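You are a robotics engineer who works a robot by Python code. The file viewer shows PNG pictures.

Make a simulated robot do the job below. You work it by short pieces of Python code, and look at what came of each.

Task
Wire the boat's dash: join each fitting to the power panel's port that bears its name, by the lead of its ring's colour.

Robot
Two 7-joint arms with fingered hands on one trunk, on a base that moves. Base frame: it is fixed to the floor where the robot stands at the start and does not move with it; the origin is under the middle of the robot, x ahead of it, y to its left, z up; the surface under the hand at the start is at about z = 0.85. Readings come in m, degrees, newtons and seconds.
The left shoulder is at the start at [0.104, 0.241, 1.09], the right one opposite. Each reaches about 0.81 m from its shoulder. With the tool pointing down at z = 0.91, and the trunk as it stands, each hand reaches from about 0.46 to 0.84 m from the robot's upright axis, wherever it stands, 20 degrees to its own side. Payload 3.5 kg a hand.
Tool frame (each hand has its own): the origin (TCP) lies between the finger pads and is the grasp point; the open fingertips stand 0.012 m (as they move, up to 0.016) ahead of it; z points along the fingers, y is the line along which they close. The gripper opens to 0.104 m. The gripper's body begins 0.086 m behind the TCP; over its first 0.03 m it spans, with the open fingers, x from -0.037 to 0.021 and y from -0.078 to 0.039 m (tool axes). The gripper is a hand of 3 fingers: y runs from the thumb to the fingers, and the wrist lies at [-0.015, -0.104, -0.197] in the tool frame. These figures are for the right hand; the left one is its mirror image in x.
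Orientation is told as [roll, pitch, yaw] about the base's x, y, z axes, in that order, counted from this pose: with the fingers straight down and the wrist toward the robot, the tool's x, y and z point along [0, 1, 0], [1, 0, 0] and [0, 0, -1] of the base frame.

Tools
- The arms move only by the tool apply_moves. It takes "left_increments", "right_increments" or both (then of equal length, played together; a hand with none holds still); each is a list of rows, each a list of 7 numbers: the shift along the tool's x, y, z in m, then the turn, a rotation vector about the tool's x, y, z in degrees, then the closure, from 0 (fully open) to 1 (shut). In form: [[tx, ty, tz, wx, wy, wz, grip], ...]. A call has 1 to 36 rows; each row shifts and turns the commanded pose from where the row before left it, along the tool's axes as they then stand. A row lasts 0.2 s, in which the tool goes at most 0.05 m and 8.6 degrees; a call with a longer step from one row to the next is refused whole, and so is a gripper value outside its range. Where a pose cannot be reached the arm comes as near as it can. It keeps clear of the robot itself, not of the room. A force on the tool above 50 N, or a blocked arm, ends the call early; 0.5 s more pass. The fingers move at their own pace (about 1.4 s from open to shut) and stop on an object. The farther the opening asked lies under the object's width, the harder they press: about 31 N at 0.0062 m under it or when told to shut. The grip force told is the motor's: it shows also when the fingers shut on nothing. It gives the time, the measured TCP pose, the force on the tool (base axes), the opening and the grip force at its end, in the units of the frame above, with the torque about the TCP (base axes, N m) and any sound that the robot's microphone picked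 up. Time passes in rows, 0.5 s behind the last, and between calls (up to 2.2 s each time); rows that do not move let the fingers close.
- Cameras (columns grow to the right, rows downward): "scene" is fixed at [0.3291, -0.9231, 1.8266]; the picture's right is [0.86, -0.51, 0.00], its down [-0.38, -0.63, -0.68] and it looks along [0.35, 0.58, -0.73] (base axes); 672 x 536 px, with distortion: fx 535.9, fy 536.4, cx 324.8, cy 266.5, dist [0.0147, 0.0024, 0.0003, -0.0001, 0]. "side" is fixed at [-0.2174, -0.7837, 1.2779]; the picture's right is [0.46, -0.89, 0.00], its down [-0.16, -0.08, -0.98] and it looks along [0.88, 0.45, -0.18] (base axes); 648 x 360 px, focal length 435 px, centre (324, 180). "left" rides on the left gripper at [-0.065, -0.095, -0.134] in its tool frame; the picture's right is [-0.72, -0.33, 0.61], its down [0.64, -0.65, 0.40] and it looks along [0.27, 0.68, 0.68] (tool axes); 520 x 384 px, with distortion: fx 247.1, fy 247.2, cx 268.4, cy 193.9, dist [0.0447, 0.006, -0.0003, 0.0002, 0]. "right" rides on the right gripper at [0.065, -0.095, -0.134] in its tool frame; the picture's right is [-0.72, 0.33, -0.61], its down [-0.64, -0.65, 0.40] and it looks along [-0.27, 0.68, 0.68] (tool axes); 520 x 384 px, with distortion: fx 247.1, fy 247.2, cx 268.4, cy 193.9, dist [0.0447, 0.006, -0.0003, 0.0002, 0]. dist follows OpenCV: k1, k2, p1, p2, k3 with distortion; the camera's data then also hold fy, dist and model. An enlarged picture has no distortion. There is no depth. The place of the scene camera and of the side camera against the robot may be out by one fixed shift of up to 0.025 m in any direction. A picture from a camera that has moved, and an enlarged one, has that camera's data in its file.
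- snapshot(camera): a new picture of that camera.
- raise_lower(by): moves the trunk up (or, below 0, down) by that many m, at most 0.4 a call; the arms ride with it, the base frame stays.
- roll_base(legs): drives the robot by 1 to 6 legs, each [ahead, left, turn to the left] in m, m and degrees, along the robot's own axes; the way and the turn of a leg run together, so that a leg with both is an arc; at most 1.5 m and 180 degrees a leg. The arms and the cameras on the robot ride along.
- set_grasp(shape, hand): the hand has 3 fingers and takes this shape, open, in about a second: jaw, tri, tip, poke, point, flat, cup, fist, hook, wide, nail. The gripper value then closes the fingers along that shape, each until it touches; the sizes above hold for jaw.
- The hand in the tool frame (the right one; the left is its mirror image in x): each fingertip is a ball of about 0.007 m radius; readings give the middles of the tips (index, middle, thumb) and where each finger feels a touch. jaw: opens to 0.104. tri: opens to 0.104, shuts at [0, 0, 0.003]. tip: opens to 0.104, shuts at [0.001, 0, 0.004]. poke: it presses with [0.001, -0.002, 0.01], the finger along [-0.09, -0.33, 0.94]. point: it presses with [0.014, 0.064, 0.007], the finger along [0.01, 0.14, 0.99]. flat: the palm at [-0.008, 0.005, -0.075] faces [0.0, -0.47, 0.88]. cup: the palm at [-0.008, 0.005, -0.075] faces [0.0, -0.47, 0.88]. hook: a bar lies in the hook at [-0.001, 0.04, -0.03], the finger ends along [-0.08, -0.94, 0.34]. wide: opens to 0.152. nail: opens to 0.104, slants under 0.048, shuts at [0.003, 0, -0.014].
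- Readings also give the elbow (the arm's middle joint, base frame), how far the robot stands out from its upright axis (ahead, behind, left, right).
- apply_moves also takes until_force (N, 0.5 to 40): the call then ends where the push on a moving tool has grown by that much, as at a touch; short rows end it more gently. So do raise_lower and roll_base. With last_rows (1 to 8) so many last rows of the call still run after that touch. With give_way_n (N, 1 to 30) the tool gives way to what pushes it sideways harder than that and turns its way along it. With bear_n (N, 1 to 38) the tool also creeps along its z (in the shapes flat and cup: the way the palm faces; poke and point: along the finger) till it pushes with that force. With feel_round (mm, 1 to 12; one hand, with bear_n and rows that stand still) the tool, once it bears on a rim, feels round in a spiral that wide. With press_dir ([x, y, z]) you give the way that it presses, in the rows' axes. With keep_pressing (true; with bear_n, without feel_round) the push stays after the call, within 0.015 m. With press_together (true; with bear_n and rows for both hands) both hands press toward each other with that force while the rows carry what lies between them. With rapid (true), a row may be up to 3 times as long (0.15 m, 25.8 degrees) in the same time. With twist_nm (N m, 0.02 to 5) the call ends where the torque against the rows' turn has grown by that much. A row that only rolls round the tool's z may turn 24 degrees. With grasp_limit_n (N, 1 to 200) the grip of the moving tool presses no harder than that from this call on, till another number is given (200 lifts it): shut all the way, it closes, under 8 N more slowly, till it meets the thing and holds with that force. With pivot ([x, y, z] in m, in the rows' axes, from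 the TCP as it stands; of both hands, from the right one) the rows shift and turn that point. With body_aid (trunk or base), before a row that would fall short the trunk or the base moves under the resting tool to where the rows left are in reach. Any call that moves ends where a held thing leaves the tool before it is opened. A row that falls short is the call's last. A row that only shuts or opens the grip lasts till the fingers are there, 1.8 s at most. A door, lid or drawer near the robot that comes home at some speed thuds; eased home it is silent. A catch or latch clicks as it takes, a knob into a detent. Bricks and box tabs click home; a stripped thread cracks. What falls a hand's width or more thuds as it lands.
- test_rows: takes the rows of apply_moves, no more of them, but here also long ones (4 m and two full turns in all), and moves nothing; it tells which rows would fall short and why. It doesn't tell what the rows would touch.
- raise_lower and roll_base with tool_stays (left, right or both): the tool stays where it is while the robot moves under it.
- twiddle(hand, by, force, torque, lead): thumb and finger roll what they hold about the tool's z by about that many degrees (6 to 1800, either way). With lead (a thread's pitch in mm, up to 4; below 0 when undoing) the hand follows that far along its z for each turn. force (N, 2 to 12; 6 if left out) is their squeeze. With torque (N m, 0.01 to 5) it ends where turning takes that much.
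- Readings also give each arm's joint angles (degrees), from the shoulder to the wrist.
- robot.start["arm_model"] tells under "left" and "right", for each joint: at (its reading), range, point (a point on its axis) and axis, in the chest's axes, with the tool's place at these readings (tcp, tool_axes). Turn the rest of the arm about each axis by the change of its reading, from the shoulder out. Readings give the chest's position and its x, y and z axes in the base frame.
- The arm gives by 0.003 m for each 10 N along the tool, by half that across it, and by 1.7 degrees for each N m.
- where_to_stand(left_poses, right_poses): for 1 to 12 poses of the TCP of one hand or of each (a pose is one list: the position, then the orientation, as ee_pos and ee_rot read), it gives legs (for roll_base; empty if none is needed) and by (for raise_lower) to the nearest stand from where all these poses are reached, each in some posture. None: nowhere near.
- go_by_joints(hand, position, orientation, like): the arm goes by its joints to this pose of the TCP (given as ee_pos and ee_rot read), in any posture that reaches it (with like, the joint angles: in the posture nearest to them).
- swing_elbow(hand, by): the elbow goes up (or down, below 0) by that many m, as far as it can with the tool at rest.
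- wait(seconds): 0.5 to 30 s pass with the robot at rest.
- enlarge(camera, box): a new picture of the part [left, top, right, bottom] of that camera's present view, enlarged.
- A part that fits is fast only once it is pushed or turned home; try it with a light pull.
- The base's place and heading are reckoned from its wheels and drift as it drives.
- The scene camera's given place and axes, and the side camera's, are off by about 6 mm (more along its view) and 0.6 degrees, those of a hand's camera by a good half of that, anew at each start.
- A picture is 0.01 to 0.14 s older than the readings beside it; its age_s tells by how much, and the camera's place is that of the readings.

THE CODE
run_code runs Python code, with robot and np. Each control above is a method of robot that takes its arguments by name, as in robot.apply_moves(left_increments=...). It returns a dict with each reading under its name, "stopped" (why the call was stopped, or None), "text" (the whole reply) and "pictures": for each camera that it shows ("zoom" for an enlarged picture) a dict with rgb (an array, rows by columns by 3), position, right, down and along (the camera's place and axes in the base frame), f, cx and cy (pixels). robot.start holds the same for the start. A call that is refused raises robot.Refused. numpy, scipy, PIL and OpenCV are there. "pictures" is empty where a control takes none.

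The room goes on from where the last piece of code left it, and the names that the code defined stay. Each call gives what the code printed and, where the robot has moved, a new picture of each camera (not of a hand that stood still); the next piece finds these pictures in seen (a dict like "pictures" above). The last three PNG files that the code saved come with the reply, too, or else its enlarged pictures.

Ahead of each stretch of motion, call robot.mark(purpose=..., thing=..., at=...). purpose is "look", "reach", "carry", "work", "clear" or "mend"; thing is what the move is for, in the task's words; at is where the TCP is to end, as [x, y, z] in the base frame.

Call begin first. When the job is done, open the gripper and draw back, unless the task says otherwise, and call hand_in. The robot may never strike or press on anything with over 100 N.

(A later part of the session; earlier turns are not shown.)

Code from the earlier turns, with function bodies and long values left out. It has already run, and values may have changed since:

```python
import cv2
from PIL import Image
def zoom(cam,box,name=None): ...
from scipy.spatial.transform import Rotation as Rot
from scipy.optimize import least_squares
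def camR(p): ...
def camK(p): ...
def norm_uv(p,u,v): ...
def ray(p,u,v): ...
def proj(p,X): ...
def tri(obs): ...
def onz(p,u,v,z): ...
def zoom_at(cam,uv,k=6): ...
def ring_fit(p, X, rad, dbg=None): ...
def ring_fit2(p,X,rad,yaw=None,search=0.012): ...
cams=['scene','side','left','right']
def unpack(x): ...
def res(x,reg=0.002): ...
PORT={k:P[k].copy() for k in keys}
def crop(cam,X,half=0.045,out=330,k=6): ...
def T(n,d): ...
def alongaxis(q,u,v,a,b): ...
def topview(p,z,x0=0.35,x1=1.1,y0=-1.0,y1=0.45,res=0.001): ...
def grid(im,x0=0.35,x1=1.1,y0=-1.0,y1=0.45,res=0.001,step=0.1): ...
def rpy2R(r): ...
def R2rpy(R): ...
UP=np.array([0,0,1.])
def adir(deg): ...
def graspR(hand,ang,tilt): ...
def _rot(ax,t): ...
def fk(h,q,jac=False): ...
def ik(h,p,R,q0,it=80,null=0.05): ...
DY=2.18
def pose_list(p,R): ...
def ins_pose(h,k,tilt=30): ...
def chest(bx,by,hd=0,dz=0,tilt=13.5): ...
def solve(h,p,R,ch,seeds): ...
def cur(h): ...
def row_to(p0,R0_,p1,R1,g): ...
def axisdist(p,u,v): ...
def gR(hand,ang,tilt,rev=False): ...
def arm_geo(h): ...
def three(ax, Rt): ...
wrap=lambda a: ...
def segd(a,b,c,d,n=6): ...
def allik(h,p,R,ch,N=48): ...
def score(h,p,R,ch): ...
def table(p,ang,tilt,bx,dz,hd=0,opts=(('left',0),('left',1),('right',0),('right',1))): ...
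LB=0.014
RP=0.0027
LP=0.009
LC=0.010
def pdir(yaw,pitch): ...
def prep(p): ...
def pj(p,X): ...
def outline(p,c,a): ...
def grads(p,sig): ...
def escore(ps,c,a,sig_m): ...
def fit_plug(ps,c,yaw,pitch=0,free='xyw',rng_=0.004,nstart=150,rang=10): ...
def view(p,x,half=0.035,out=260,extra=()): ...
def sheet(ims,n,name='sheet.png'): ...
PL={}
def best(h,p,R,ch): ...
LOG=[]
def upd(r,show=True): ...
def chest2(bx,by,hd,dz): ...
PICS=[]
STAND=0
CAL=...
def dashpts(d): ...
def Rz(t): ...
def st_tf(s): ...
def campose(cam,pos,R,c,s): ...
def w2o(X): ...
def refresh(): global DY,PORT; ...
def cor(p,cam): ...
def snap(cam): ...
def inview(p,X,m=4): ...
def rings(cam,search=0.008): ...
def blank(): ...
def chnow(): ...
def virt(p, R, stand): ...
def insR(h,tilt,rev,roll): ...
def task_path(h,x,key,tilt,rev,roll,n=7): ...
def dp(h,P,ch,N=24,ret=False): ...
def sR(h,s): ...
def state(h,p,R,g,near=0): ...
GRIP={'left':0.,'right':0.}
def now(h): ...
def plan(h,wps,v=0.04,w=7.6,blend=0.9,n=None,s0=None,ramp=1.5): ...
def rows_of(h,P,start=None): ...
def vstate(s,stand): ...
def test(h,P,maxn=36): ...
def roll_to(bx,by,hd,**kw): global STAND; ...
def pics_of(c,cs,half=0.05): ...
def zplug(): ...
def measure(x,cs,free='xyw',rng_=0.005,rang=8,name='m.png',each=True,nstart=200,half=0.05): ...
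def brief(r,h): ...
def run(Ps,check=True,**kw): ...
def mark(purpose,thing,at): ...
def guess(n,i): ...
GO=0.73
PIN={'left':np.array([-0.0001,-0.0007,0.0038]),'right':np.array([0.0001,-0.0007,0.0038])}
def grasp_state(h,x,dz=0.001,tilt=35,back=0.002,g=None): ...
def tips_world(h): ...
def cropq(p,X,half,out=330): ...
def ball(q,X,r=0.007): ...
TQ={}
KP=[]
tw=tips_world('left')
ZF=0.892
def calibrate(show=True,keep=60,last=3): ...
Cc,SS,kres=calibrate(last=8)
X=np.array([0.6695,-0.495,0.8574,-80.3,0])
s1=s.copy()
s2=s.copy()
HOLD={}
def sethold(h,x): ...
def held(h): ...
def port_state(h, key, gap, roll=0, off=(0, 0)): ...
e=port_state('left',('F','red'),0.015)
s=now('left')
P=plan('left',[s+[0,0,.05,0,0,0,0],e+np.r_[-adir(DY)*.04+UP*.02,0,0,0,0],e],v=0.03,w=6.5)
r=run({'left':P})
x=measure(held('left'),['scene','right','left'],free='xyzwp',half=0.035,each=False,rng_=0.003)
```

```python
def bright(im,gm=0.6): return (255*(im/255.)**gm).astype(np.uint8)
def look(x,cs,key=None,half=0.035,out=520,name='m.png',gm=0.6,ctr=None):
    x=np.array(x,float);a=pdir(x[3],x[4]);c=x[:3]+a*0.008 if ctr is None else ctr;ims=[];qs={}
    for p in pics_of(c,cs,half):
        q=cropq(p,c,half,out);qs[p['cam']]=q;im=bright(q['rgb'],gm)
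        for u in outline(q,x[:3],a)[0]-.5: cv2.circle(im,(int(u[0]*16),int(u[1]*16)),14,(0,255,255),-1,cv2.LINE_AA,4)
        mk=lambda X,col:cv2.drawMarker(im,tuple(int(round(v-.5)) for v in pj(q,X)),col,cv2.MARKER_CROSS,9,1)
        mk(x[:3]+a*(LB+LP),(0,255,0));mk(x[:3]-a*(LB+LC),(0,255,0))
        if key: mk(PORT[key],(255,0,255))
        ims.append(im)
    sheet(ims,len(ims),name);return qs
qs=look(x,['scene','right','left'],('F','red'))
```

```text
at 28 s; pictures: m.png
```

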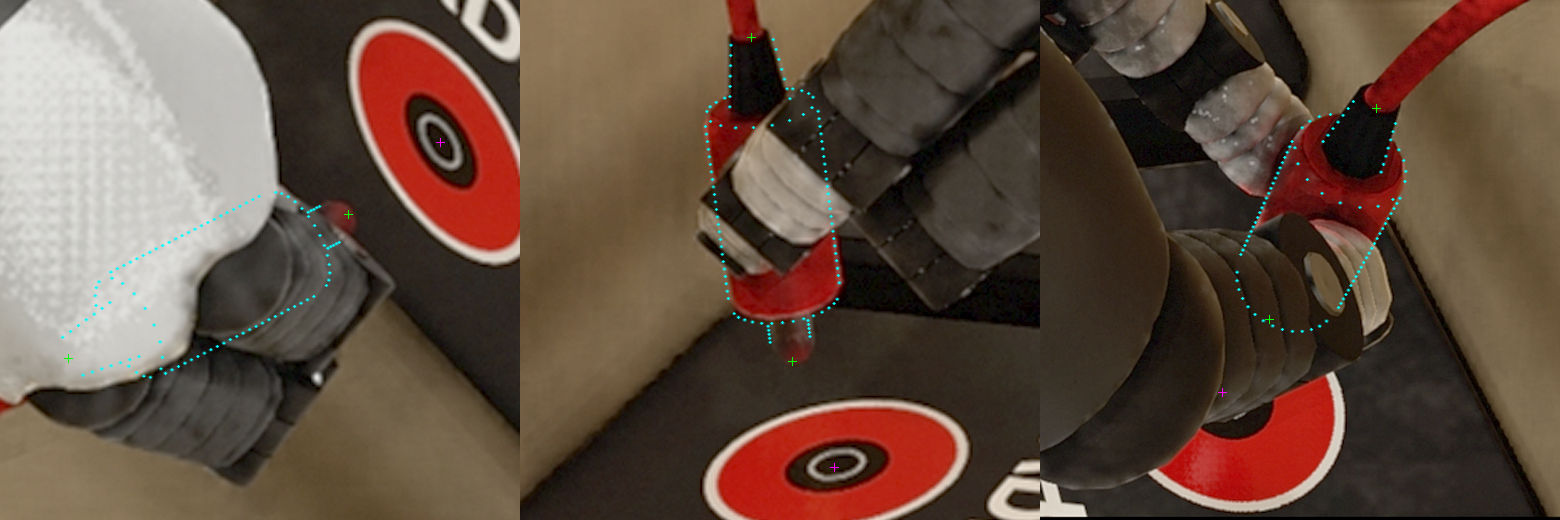

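```python
A,e1=tri([(qs['scene'],337,220),(qs['right'],274,344)]);B,e2=tri([(qs['right'],227,37),(qs['left'],336,103)])
d=A-B;print(A,e1,B,e2,np.linalg.norm(d),np.degrees(np.arctan2(d[1],d[0])),np.degrees(np.arcsin(d[2]/np.linalg.norm(d))))
def relport(X,key): 
    d=np.array(X[:3])-PORT[key];A=adir(DY);return np.array([d@A,d@np.cross(UP,A),d[2]])*1e3
print(relport(A,('F','red')),relport(B,('F','red')))
print(relport(x[:3]+pdir(x[3],x[4])*(LB+LP-RP),('F','red')))
print(rings('right'));calibrate()
p=pics_of(x[:3],['left'],0.02)[0];Image.fromarray(cv2.resize(bright(p['rgb']),None,fx=1.6,fy=1.6)).save('l.png')
p=pics_of(PL[('white',1)][:3],['left'],0.02)[0];Image.fromarray(cv2.resize(p['rgb'],None,fx=1.6,fy=1.6)).save('w.png')
```

```text
[ 0.8747 -0.4904  0.8888] [0.00022456084045982931, 0.00022456084045962212] [ 0.8301 -0.4902  0.888 ] [7.385661497870379e-05, 7.385661497880506e-05] 0.04462138068482893 -0.28629132112195804 0.9753326395272539
[-18.9756  -0.9487  -2.6123] [-63.5476   1.0072  -3.3718]
[-19.0604  -0.64    -3.3842]
3
cal: rms 0.49 n 258 dash [ 0.8896 -0.2744  0.8915  0.039   0.108   0.062   0.05    0.      0.133 ]
   ('left', array([-3.8, -1.5, -1.1]), array([ 0.24,  0.19, -0.07])) ('right', array([ 4.6,  0.5, -0. ]), array([ 0.11, -0.03, -0.05])) stand [ 4.48 -1.59  0.  ]
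   pic right 5 mean mm [-0.12  0.08] sd [0.08 0.04] dist 0.5
   pic left 1 mean mm [-0.54 -0.35] sd [0. 0.] dist 0.35
   pic right 3 mean mm [-0.13  0.13] sd [0.03 0.05] dist 0.41
at 30 s; pictures: l.png, w.png
```

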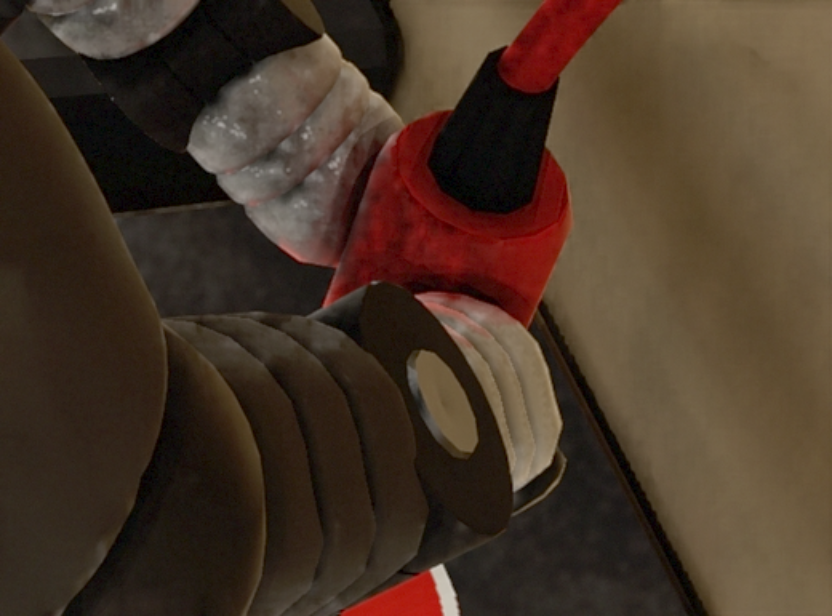

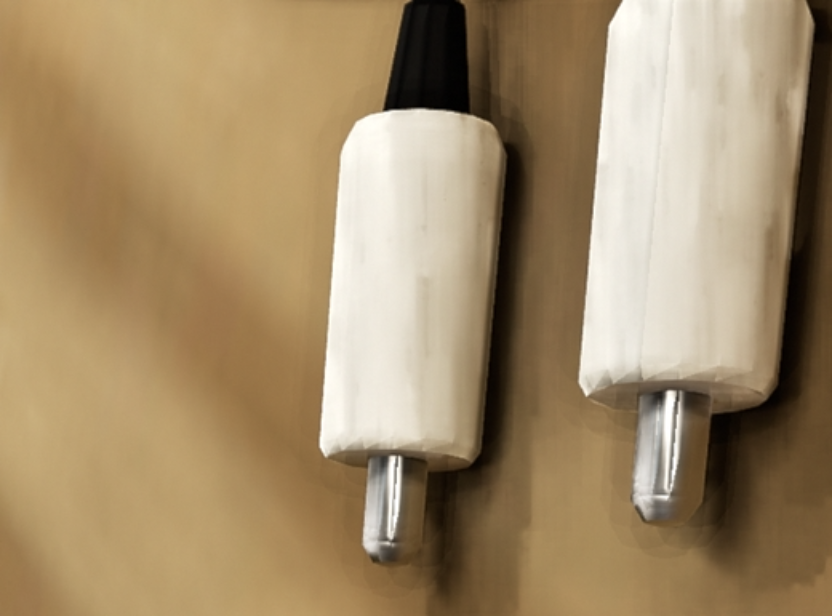

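```python
def from_pts(A,B):
    d=(A-B)/np.linalg.norm(A-B);c=(A-d*(LB+LP-RP)+B+d*(LB+LC))/2
    return np.r_[c,np.degrees(np.arctan2(d[1],d[0])),np.degrees(np.arcsin(d[2]))]
x=from_pts(A+[0,0.0001,-0.0003],B);sethold('left',x);print(x,HOLD)
def insert(h,key,thing,force=10,over=0.004,roll=0,off=(0,0),g0=0.005):
    a=port_state(h,key,g0,roll,off);e=port_state(h,key,-LP-over,roll,off)
    P=plan(h,[a,e],v=0.004,w=2,blend=0.4,ramp=1)
    mark('work',thing,port_state(h,key,-LP,roll,off));r=run({h:P},until_force=force)
    y=held(h);print('tip rel. port',relport(y[:3]+pdir(y[3],y[4])*(LB+LP),key),r[h+'_fingertips'],r.get(h+'_touch'));return r
r=insert('left',('F','red'),'red lead')
qs=look(held('left'),['scene','right','left'],('F','red'))
```

```text
[ 0.8543 -0.4903  0.8883 -0.1579  0.5901] {'left': (array([-0.0013,  0.    ,  0.01  ]), array([0.8213, 0.0412, 0.569 ]))}
t=32.2 left [ 0.8692 -0.4904  0.8997  4.4    35.      0.      1.    ] F [-0.8, 0.4, -0.2] open 0.0012 grip 0.1 elbow [0.5568, -0.2068, 1.0242] q [55.1, 5.9, -51.4, 76.3, 41.7, -54.9, -51.3] STOP stopped in row 8 (left hand): the held thing left the tool; the commanded pose is now the measured one
   >> ["left joints allow a turn about the tool's z of: [70.0, -50.0]", 'stopped in row 8 (left hand): the held thing left the tool; the commanded pose is now the measured one']
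tip rel. port [ 3.1973 -0.618  -0.5791] [[-0.0007, 0.0095, 0.0047], [0.0092, -0.0037, -0.0467], [0.0001, -0.0069, 0.0023]] None
at 32 s; pictures: scene, left, side, m.png
```

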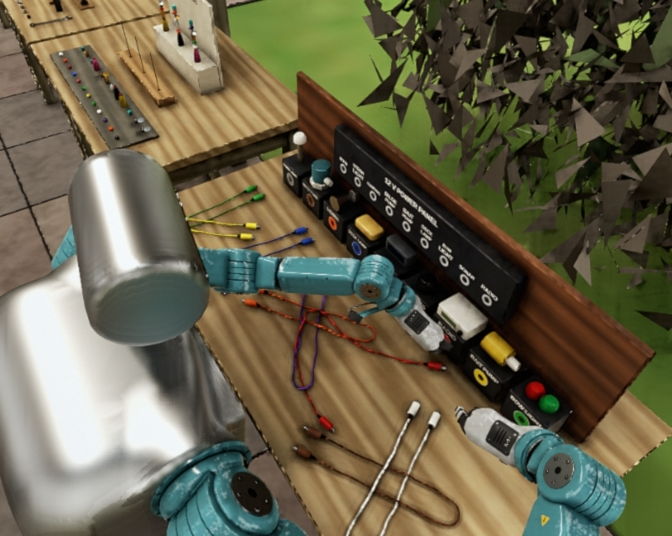

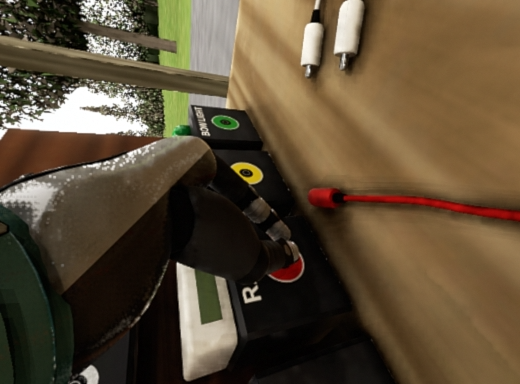

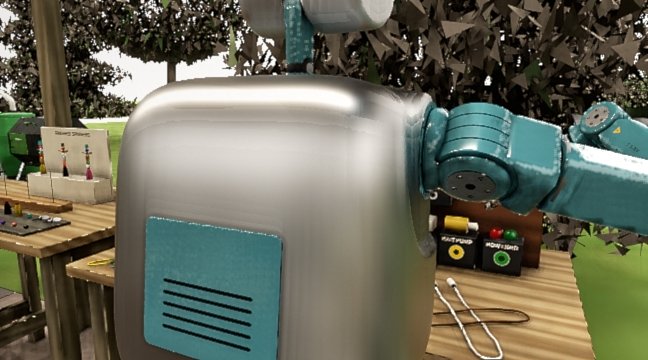

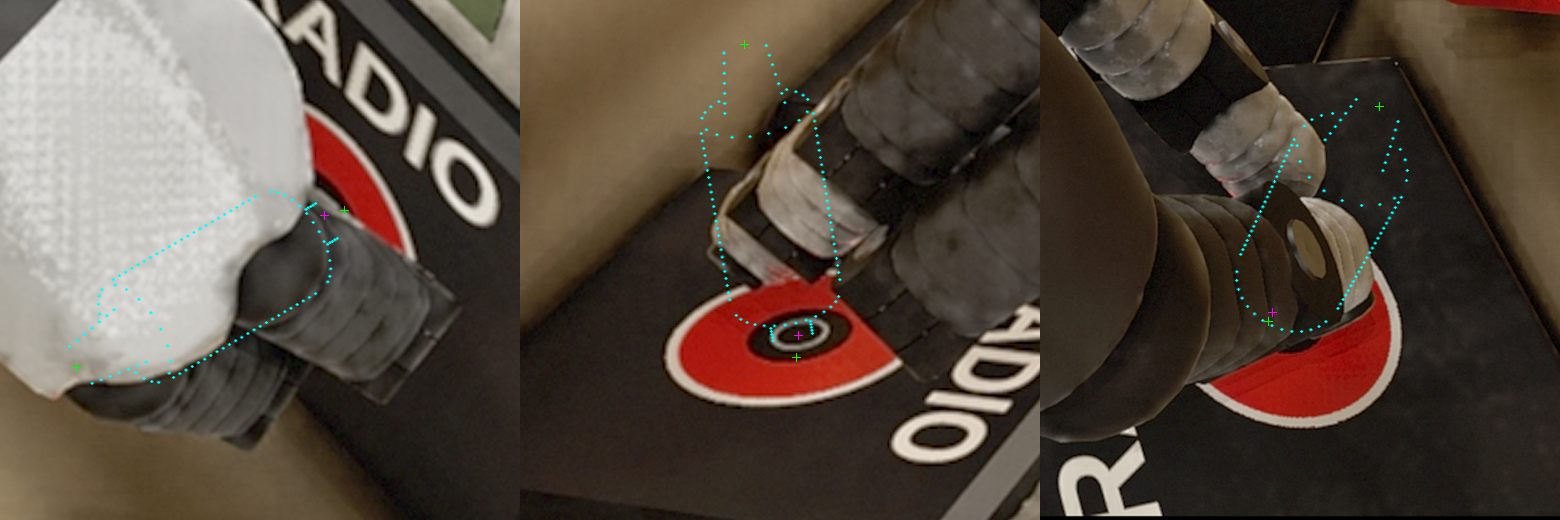

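```python
b=snap('scene');c=onz(b,436,366,zplug());print(c)
X=measure(np.r_[c,-50,0],['scene','right','left'],free='xyzw',half=0.035,rang=20,nstart=400)
c=onz(b,327,424,zplug());X2=measure(np.r_[c,-85,0],['scene','right'],free='xyzw',half=0.035,rang=20,nstart=400,name='m2.png')
p=zoom('scene',[230,260,470,450]);Image.fromarray(p['rgb']).save('s.png')
```

```text
[ 0.8557 -0.5162  0.857 ]
   scene [  0.853   -0.515    0.857  -44.6029   0.    ] 0.47
   right [  0.8531  -0.5151   0.857  -44.8648   0.    ] 0.45
   left [  0.851   -0.5147   0.857  -45.0511   0.    ] 0.5
  all ['scene', 'right', 'left'] [  0.8523  -0.5158   0.8579 -44.7479   0.    ] 0.42
   scene [  0.5893  -0.5103   0.857  -75.5342   0.    ] 0.47
   right [  0.5896  -0.5119   0.857  -75.7624   0.    ] 0.49
  all ['scene', 'right'] [  0.5893  -0.5103   0.8566 -75.6928   0.    ] 0.46
at 32 s; pictures: m.png, m2.png, s.png
```

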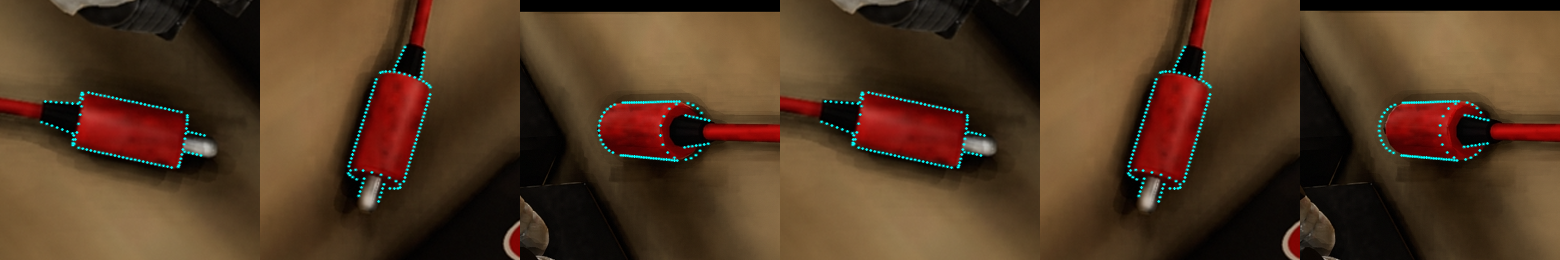

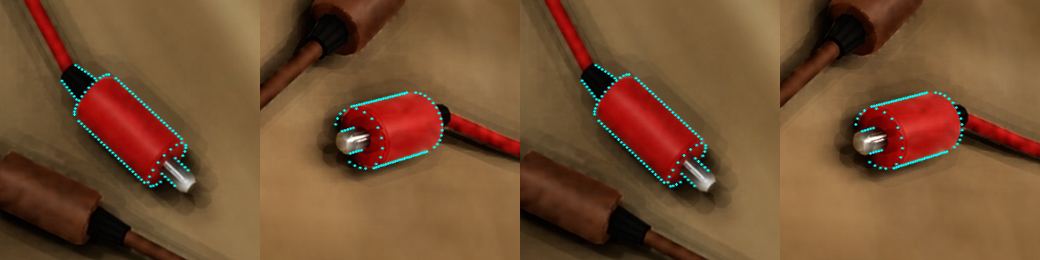

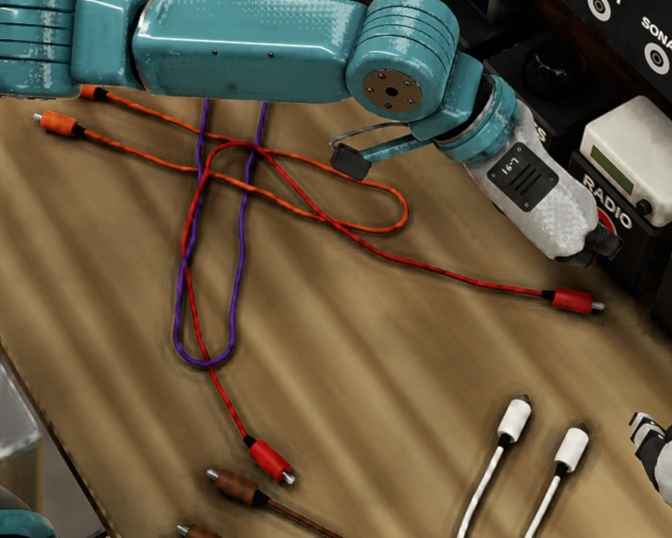

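```python
TILT=47;ZP=0.8577
def grasp_state(h,x,dz=0.001,tilt=None,back=0.002,g=None):
    s=np.r_[0,0,0,x[3],TILT if tilt is None else tilt,0,GO if g is None else g];s[:3]=np.r_[x[:2],ZP]-adir(x[3])*back+UP*dz-sR(h,s)@PIN[h];return s
X=np.array([0.8525,-0.5152,ZP,-44.8,0])
s=grasp_state('left',X,dz=0.016);s0=now('left');GRIP['left']=1
P=plan('left',[s0+[-.018,-.005,0,-12,3,0,-.15],s+[0,0,.012,0,0,0,0],s],v=0.02,w=7,blend=0.6)
mark('mend','red lead',grasp_state('left',X));r=run({'left':P});print(s)
x=measure(X,['scene','right','left'],half=0.035,rng_=0.002,nstart=50)
```

```text
t=34.6 left [  0.8492  -0.5125   0.8758 -44.7     46.7     -0.1      0.73  ] F [-0.2, -0.1, -0.1] open 0.026 grip 0.1 elbow [0.5765, -0.2237, 1.0478] q [60.5, 2.2, -47.9, 47.8, 91.4, -66.0, -134.4]  
   >> ["left joints allow a turn about the tool's z of: [200.0, -100.0]"]
[  0.8487  -0.5124   0.8764 -44.8     47.       0.       0.73  ]
   scene [  0.8526  -0.5153   0.8577 -44.7937   0.    ] 0.21
   right [  0.8526  -0.5153   0.8577 -46.9873   0.    ] 0.29
   left [  0.8514  -0.5099   0.8577 -45.7866   0.    ] 0.35
  all ['scene', 'right', 'left'] [  0.8532  -0.5149   0.8577 -49.4916   0.    ] 0.19
at 35 s; pictures: scene, left, side, m.png
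```

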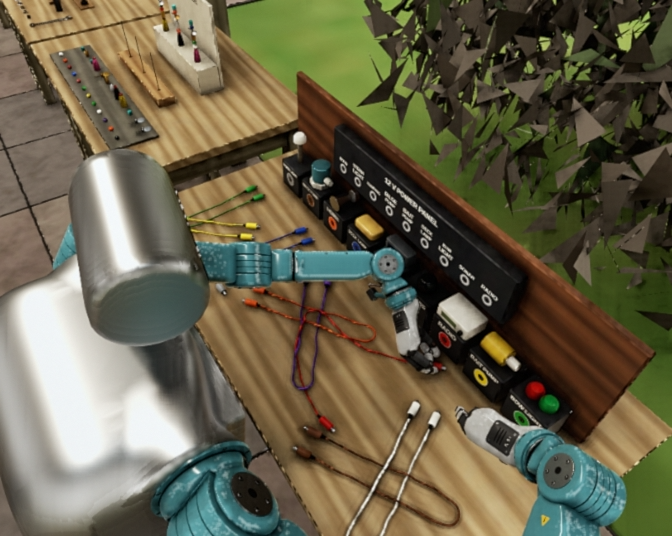

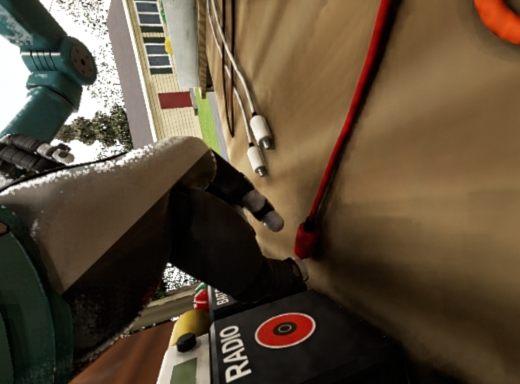

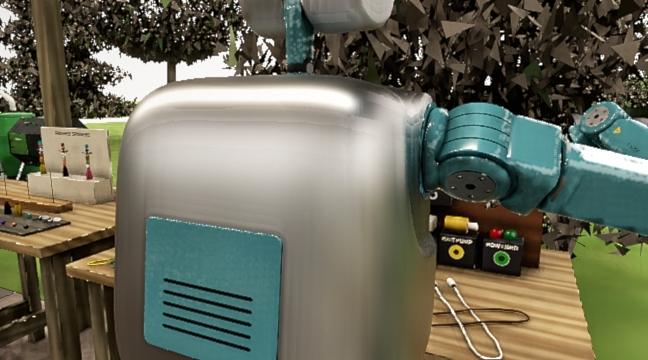

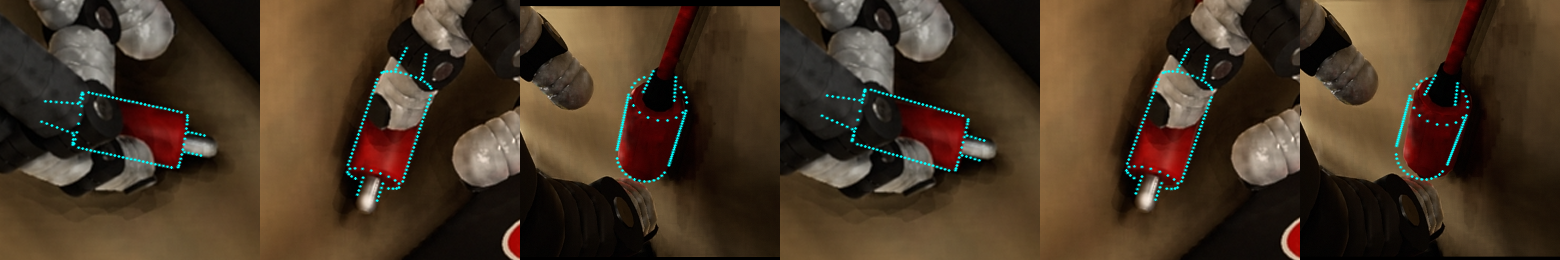

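```python
def take(h,X,thing,purpose='reach',lim=20,dz0=0.0015,dz1=-0.001,tilt=None):
    a=grasp_state(h,X,dz=dz0,tilt=tilt);b=grasp_state(h,X,dz=(dz0+dz1)/2,tilt=tilt,g=0.8);c=grasp_state(h,X,dz=dz1,tilt=tilt,g=0.9);d=c.copy();d[6]=1
    P=list(plan(h,[a+[0,0,.012,0,0,0,0],a] if now(h)[2]>a[2]+0.025 else [a],v=0.014,blend=0.5,ramp=2))+[b,c,d]
    mark(purpose,thing,c);r=run({h:P},grasp_limit_n=lim);print(c,r[h+'_fingertips'],r.get(h+'_touch'));return r
r=take('left',X,'red lead','mend')
qs=look(X,['scene','right','left'])
```

```text
t=36.4 left [  0.8485  -0.5133   0.86   -44.8     47.4      0.       1.    ] F [-1.1, -0.7, 1.8] open 0.0106 grip 20.6 elbow [0.5742, -0.2271, 1.045] q [59.5, 1.4, -47.3, 45.0, 91.7, -65.3, -138.0]  
   >> ["left joints allow a turn about the tool's z of: [200.0, -90.0]"]
[  0.8487  -0.5124   0.8594 -44.8     47.       0.       0.9   ] [[-0.0009, 0.0115, 0.0039], [0.0078, -0.004, -0.048], [0.0006, -0.0132, 0.0029]] [[-0.0011, 0.0085, 0.0052], None, [0.0006, -0.0077, 0.0032]]
at 36 s; pictures: scene, left, side, m.png
```

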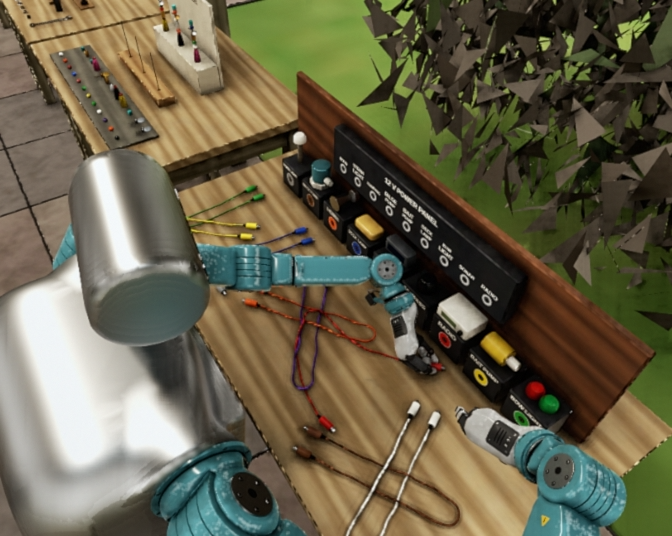

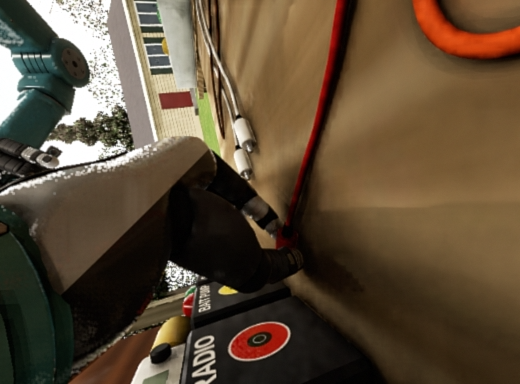

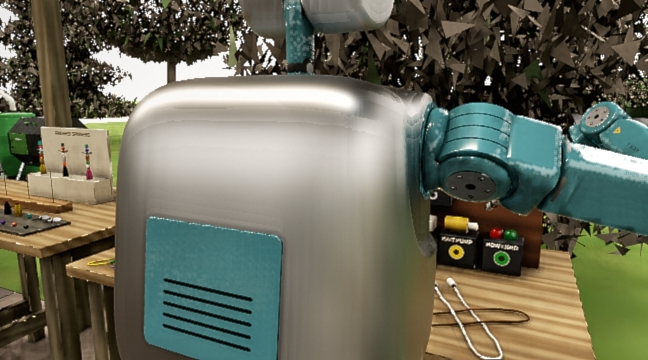

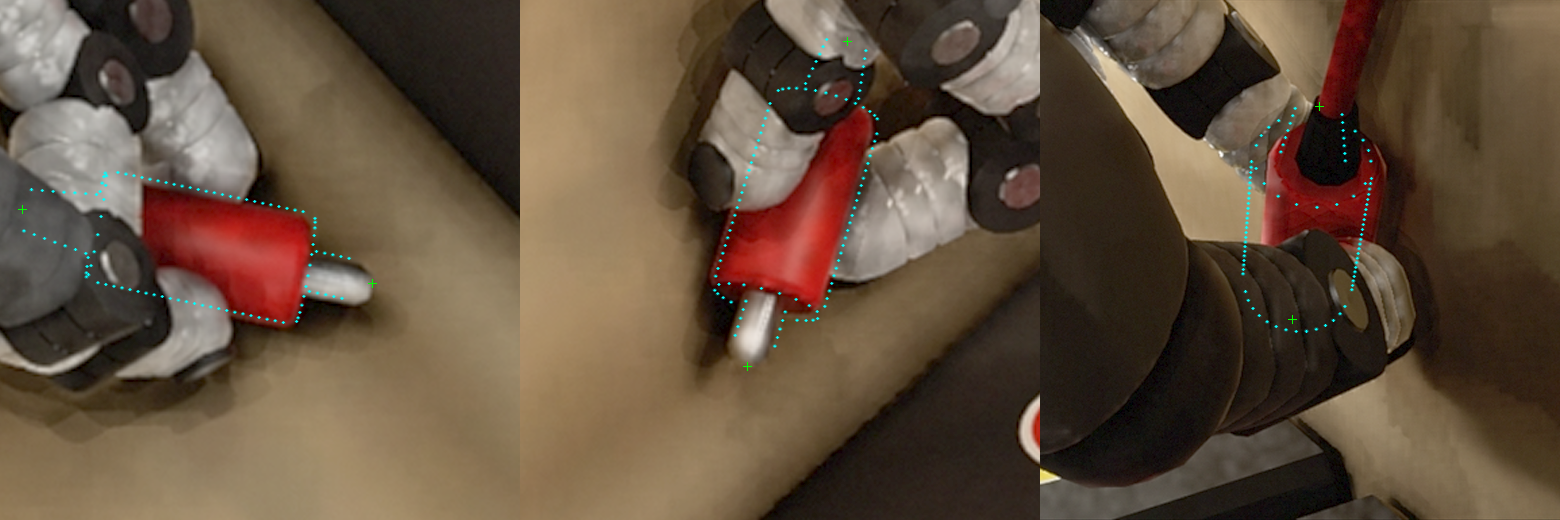

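```python
def addkp(q,X,uv,sg=0.0004): KP.append(dict(cam=q['cam'],stand=STAND,pos=q['raw'][0],R=q['raw'][1],X=np.array(X),xy=norm_uv(q,*uv),sg=sg))
Xg=X.copy();Xg[:2]+=[-0.0006,0.0001];a=adir(X[3])
addkp(qs['left'],Xg[:3]-a*(LB+LC),(293,108));addkp(qs['left'],Xg[:3]-a*LB,(286,160))
print(rings('left'));Cc,SS,kres=calibrate();print([(k['cam'],(kres(k,Cc,SS)*k['sg']*1e3).round(1)) for k in KP])
sethold('left',Xg);print(HOLD)
def port_state(h,key,gap,roll=0,off=(0,0)):
    c,a=HOLD[h];s=np.r_[0,0,0,DY,TILT,roll,1.];R=sR(h,s);A=adir(DY)
    R=Rot.align_vectors([A],[R@a])[0].as_matrix()@R
    p=PORT[key]-A*(LB+LP+gap)-R@c+off[0]*np.cross(UP,A)+off[1]*UP
    return state(h,p,R,1.,DY)
e=port_state('left',('F','red'),0.010);s=now('left')
P=plan('left',[s+[-.004,0.003,.025,8,0,0,0],e+np.r_[-adir(DY)*.012,-5,0,0,0],e],v=0.02,w=7,blend=0.6);print(len(P))
mark('carry','red lead',e);r=run({'left':P});print(e,r['left_fingertips'],r.get('left_touch'))
print(rings('left'));calibrate()
x=measure(held('left'),['right','left'],free='xyzwp',half=0.035,each=False,rng_=0.002,rang=5);print(held('left'),PORT[('F','red')])
qs=look(x,['scene','right','left'],('F','red'))
```

```text
1
cal: rms 0.53 n 264 dash [ 0.8897 -0.2747  0.8916  0.038   0.1081  0.0621  0.0501  0.      0.133 ]
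   ('left', array([-5.3, -2.1, -0.9]), array([ 0.26,  0.09, -0.14])) ('right', array([ 4.7,  0. , -0.5]), array([ 0.17, -0.03, -0.07])) stand [ 4.31 -1.73  0.  ]
   pic left 1 mean mm [ 0.01 -0.21] sd [0. 0.] dist 0.35
   pic right 3 mean mm [-0.19  0.09] sd [0.04 0.05] dist 0.41
   pic left 1 mean mm [-0.11  0.22] sd [0. 0.] dist 0.14
[('scene', array([ 0.7, -0.2])), ('scene', array([-0.2,  0. ])), ('scene', array([0.1, 0.1])), ('right', array([-0.5,  0.6])), ('right', array([0. , 0.5])), ('right', array([0.3, 0.5])), ('left', array([0.2, 1.7])), ('left', array([-0.5, -0.1])), ('left', array([-0.5, -0.1]))]
{'left': (array([ 0.0008, -0.0011,  0.0043]), array([ 0.6769, -0.    ,  0.7361]))}
8
t=38.4 left [ 0.8567 -0.4907  0.8954  2.2    47.4     0.4     1.    ] F [0.4, -0.1, -0.7] open 0.0089 grip 9.4 elbow [0.5218, -0.1967, 0.9886] q [45.5, 7.8, -49.8, 86.2, 28.8, -48.9, -54.8]  
   >> ["left joints allow a turn about the tool's z of: [120.0, -40.0]"]
[ 0.857  -0.4915  0.8939  2.1739 47.4     0.      1.    ] [[-0.0012, 0.0109, 0.0043], [0.0079, -0.0024, -0.0576], [0.0003, -0.0139, 0.0036]] [[-0.0003, 0.0066, 0.0038], None, [0.0, -0.0085, 0.0023]]
1
cal: rms 0.53 n 266 dash [ 0.8896 -0.2747  0.8916  0.0379  0.1081  0.0621  0.0501  0.      0.133 ]
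   ('left', array([-5.3, -2.1, -0.9]), array([ 0.26,  0.08, -0.14])) ('right', array([ 4.7, -0. , -0.5]), array([ 0.17, -0.03, -0.07])) stand [ 4.24 -1.71  0.01]
   pic right 3 mean mm [-0.19  0.08] sd [0.04 0.05] dist 0.41
   pic left 1 mean mm [-0.13  0.21] sd [0. 0.] dist 0.14
   pic left 1 mean mm [0.15 0.07] sd [0. 0.] dist 0.35
  all ['right', 'left'] [ 0.861  -0.49    0.8919 -1.588  -0.7659] 0.25
[ 0.8603 -0.4894  0.8931  2.2    -0.    ] [ 0.8935 -0.489   0.8916]
at 38 s; pictures: scene, left, side, m.png
```

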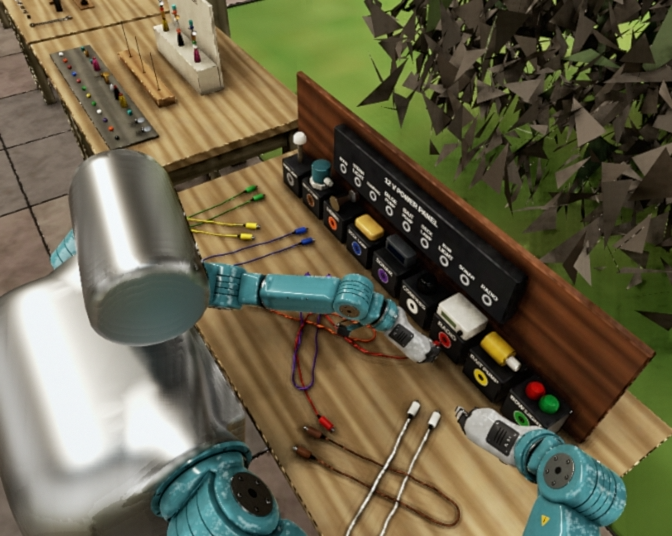

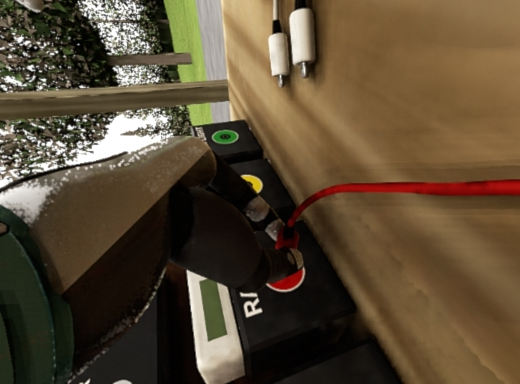

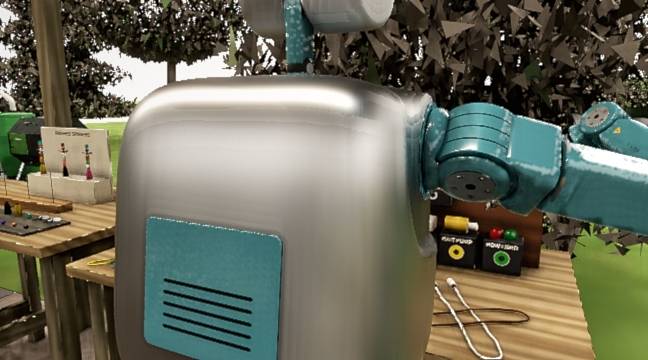

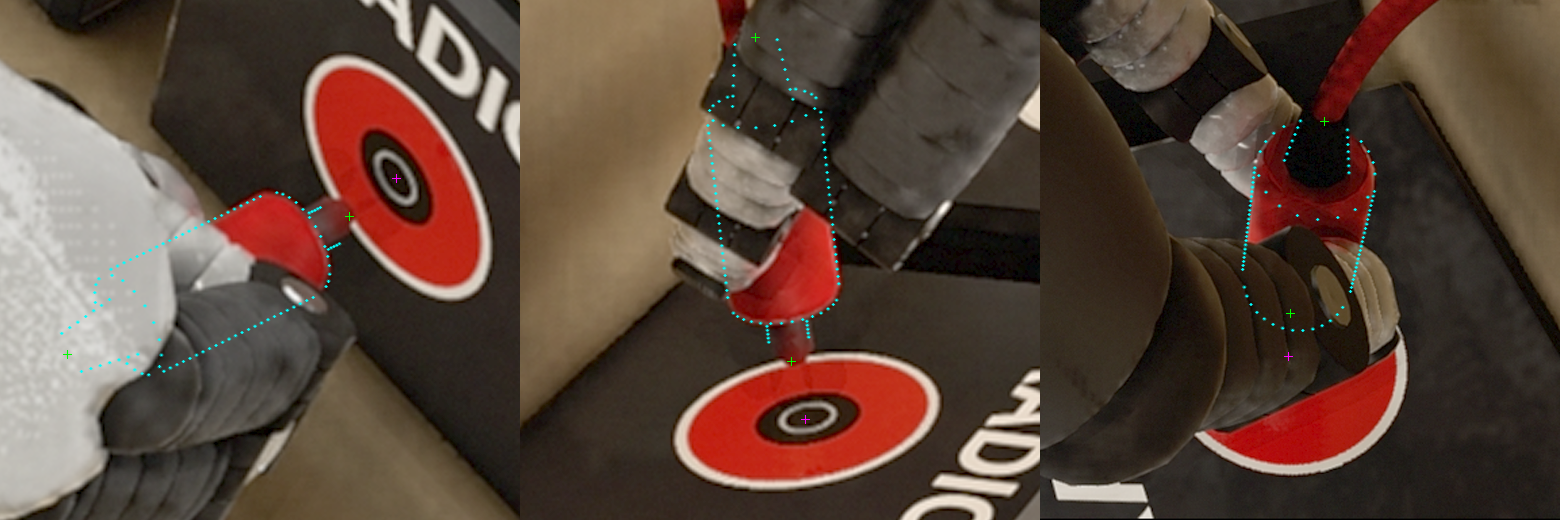

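```python
A,e1=tri([(qs['scene'],334,217),(qs['right'],274,346)]);o,d=ray(qs['left'],291,116)
ts=np.linspace(0.1,0.2,2001);Bs=o+np.outer(ts,d);err=np.abs(np.linalg.norm(Bs-A,axis=1)-(2*LB+LP-RP+LC));B=Bs[ts<(A-o)@d][err[ts<(A-o)@d].argmin()]
x1=from_pts(A,B);print(e1,x1,relport(A,('F','red')),x,relport(x[:3]+pdir(x[3],x[4])*(LB+LP-RP),('F','red')))
x2=x.copy();x2[3:]=(x[3:]+x1[3:])/2;x2[:3]=A-pdir(x2[3],x2[4])*(LB+LP-RP)
sethold('left',x2);print(HOLD)
def insert(h,key,thing,force=10,over=0.004,roll=0,off=(0,0),g0=0.004,v=0.0025,**kw):
    a=port_state(h,key,g0,roll,off);e=port_state(h,key,-LP-over,roll,off)
    P=plan(h,[a,e] if g0 is not None else [e],v=v,w=2,blend=0.4,ramp=1)
    mark('work',thing,port_state(h,key,-LP,roll,off));r=run({h:P},until_force=force,**kw)
    y=held(h);print('tip rel. port',relport(y[:3]+pdir(y[3],y[4])*(LB+LP),key),r[h+'_fingertips'],r.get(h+'_touch'));return r
r=insert('left',('F','red'),'red lead',force=5)
qs=look(held('left'),['scene','right','left'],('F','red'))
```

```text
[1.7952068602478203e-06, 1.7952068605601083e-06] [ 0.8617 -0.49    0.8914  0.5936  1.2024] [-11.5842  -0.3491   0.2739] [ 0.861  -0.49    0.8919 -1.588  -0.7659] [-12.325   -1.0642   0.0382]
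{'left': (array([ 0.0007, -0.0008,  0.0062]), array([0.6792, 0.047 , 0.7325]))}
t=40.6 left [ 0.8692 -0.4913  0.8938  5.     47.1    -0.1     1.    ] F [-0.4, -0.8, 0.2] open 0.0105 grip 18.4 elbow [0.5254, -0.206, 0.9912] q [46.3, 5.7, -48.9, 82.7, 26.4, -48.2, -52.9] STOP stopped in row 8 (left hand): the force on the tool changed by as much as was asked; the commanded pose now lies on the row's line, as far along as the tool got
   >> ["left joints allow a turn about the tool's z of: [100.0, -40.0]", "stopped in row 8 (left hand): the force on the tool changed by as much as was asked; the commanded pose now lies on the row's line, as far along as the tool got"]
tip rel. port [ 3.54   -0.211  -1.4603] [[-0.0012, 0.0109, 0.0043], [0.0079, -0.0024, -0.0576], [-0.0002, -0.0131, 0.0015]] [[-0.0007, 0.0068, 0.0035], None, [-0.0015, -0.0083, 0.0028]]
at 41 s; pictures: scene, left, side, m.png
```

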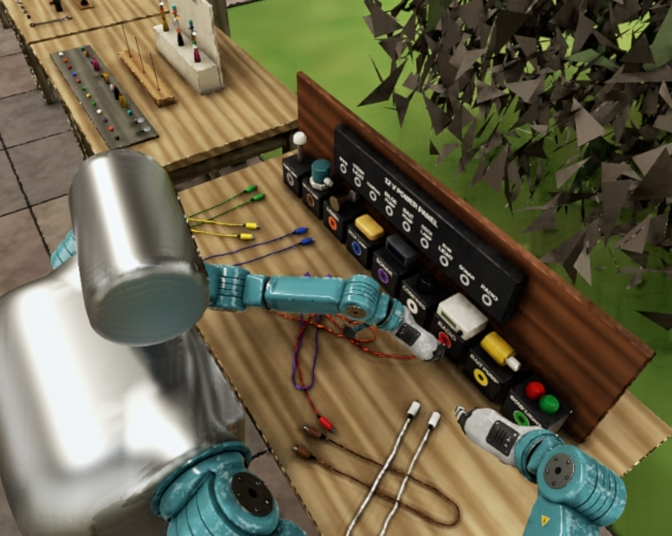

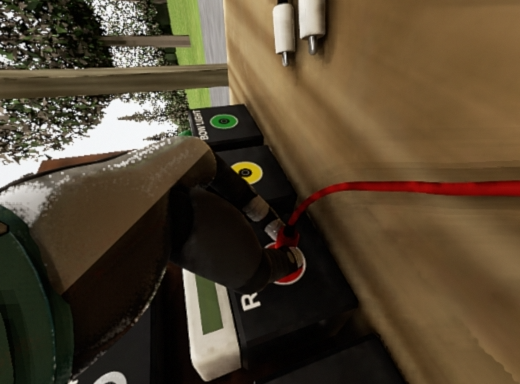

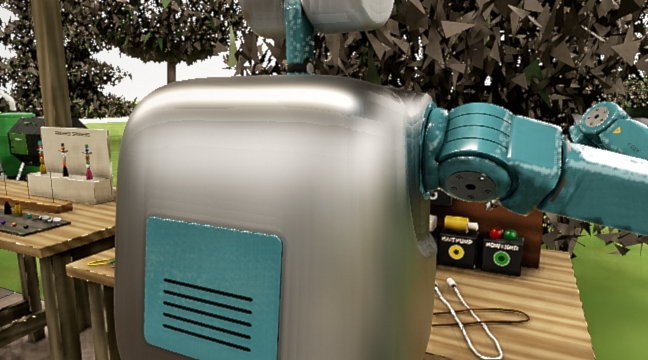

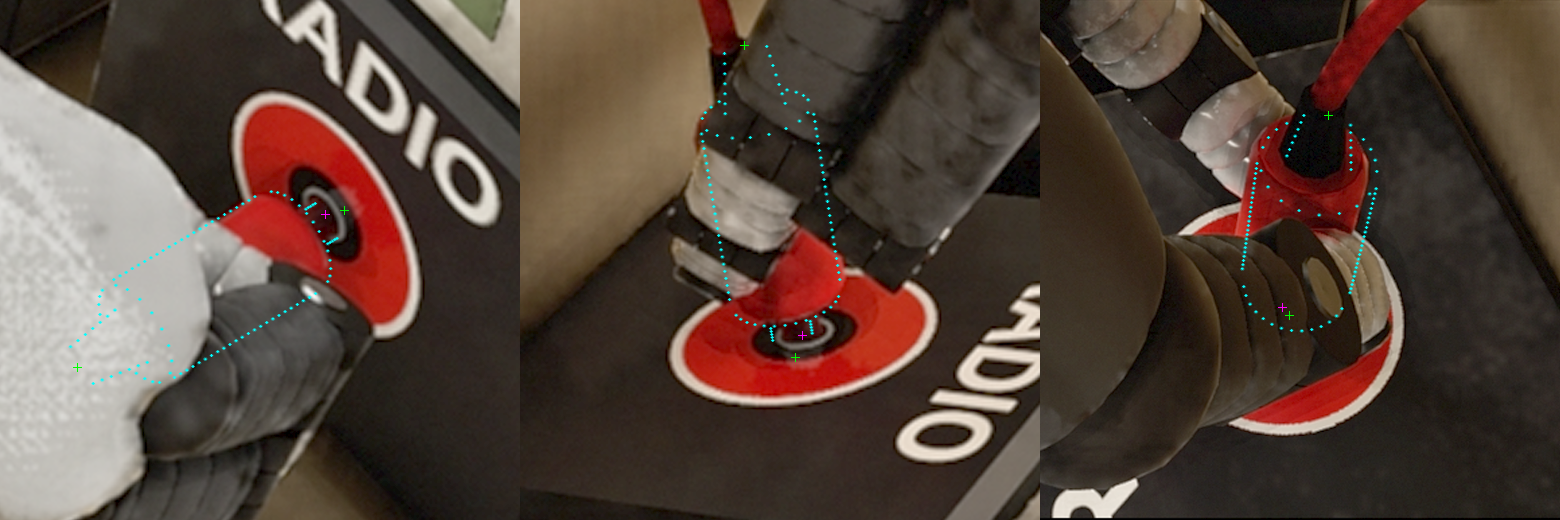

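```python
print([ (l['time'],l['chest position']) for l in LOG[-4:]])
a=port_state('left',('F','red'),-0.004);e=port_state('left',('F','red'),-LP-0.005)
P=plan('left',[a,e],v=0.002,w=2,blend=0.3,ramp=1)
mark('work','red lead',port_state('left',('F','red'),-LP));r=run({'left':P},until_force=16)
y=held('left');print('tip rel. port',relport(y[:3]+pdir(y[3],y[4])*(LB+LP),('F','red')),r['left_fingertips'],r.get('left_touch'),len(P))
def seated(key): return np.r_[PORT[key]-adir(DY)*LB,DY,0]
qs=look(seated(('F','red')),['scene','right','left'],('F','red'))
```

```text
[(34.6, [0.3111, -0.4666, 1.2147]), (36.4, [0.311, -0.4667, 1.2147]), (38.4, [0.3112, -0.4667, 1.2146]), (40.6, [0.3111, -0.4667, 1.2146])]
t=42.2 left [ 0.8735 -0.4923  0.8952  4.7    46.7    -0.2     1.    ] F [-13.9, -0.7, 0.5] open 0.0095 grip 19.5 elbow [0.5301, -0.2111, 0.994] q [47.5, 5.3, -49.0, 80.9, 28.0, -47.8, -53.7]  
   >> ["left joints allow a turn about the tool's z of: [100.0, -40.0]"]
tip rel. port [ 7.7785 -1.5275 -0.2551] [[-0.002, 0.0101, 0.0041], [0.0085, -0.0014, -0.0591], [-0.0024, -0.0131, 0.0031]] [[-0.001, 0.0063, 0.0041], None, [-0.0023, -0.0071, 0.0024]] 7
at 42 s; pictures: scene, left, side, m.png
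```

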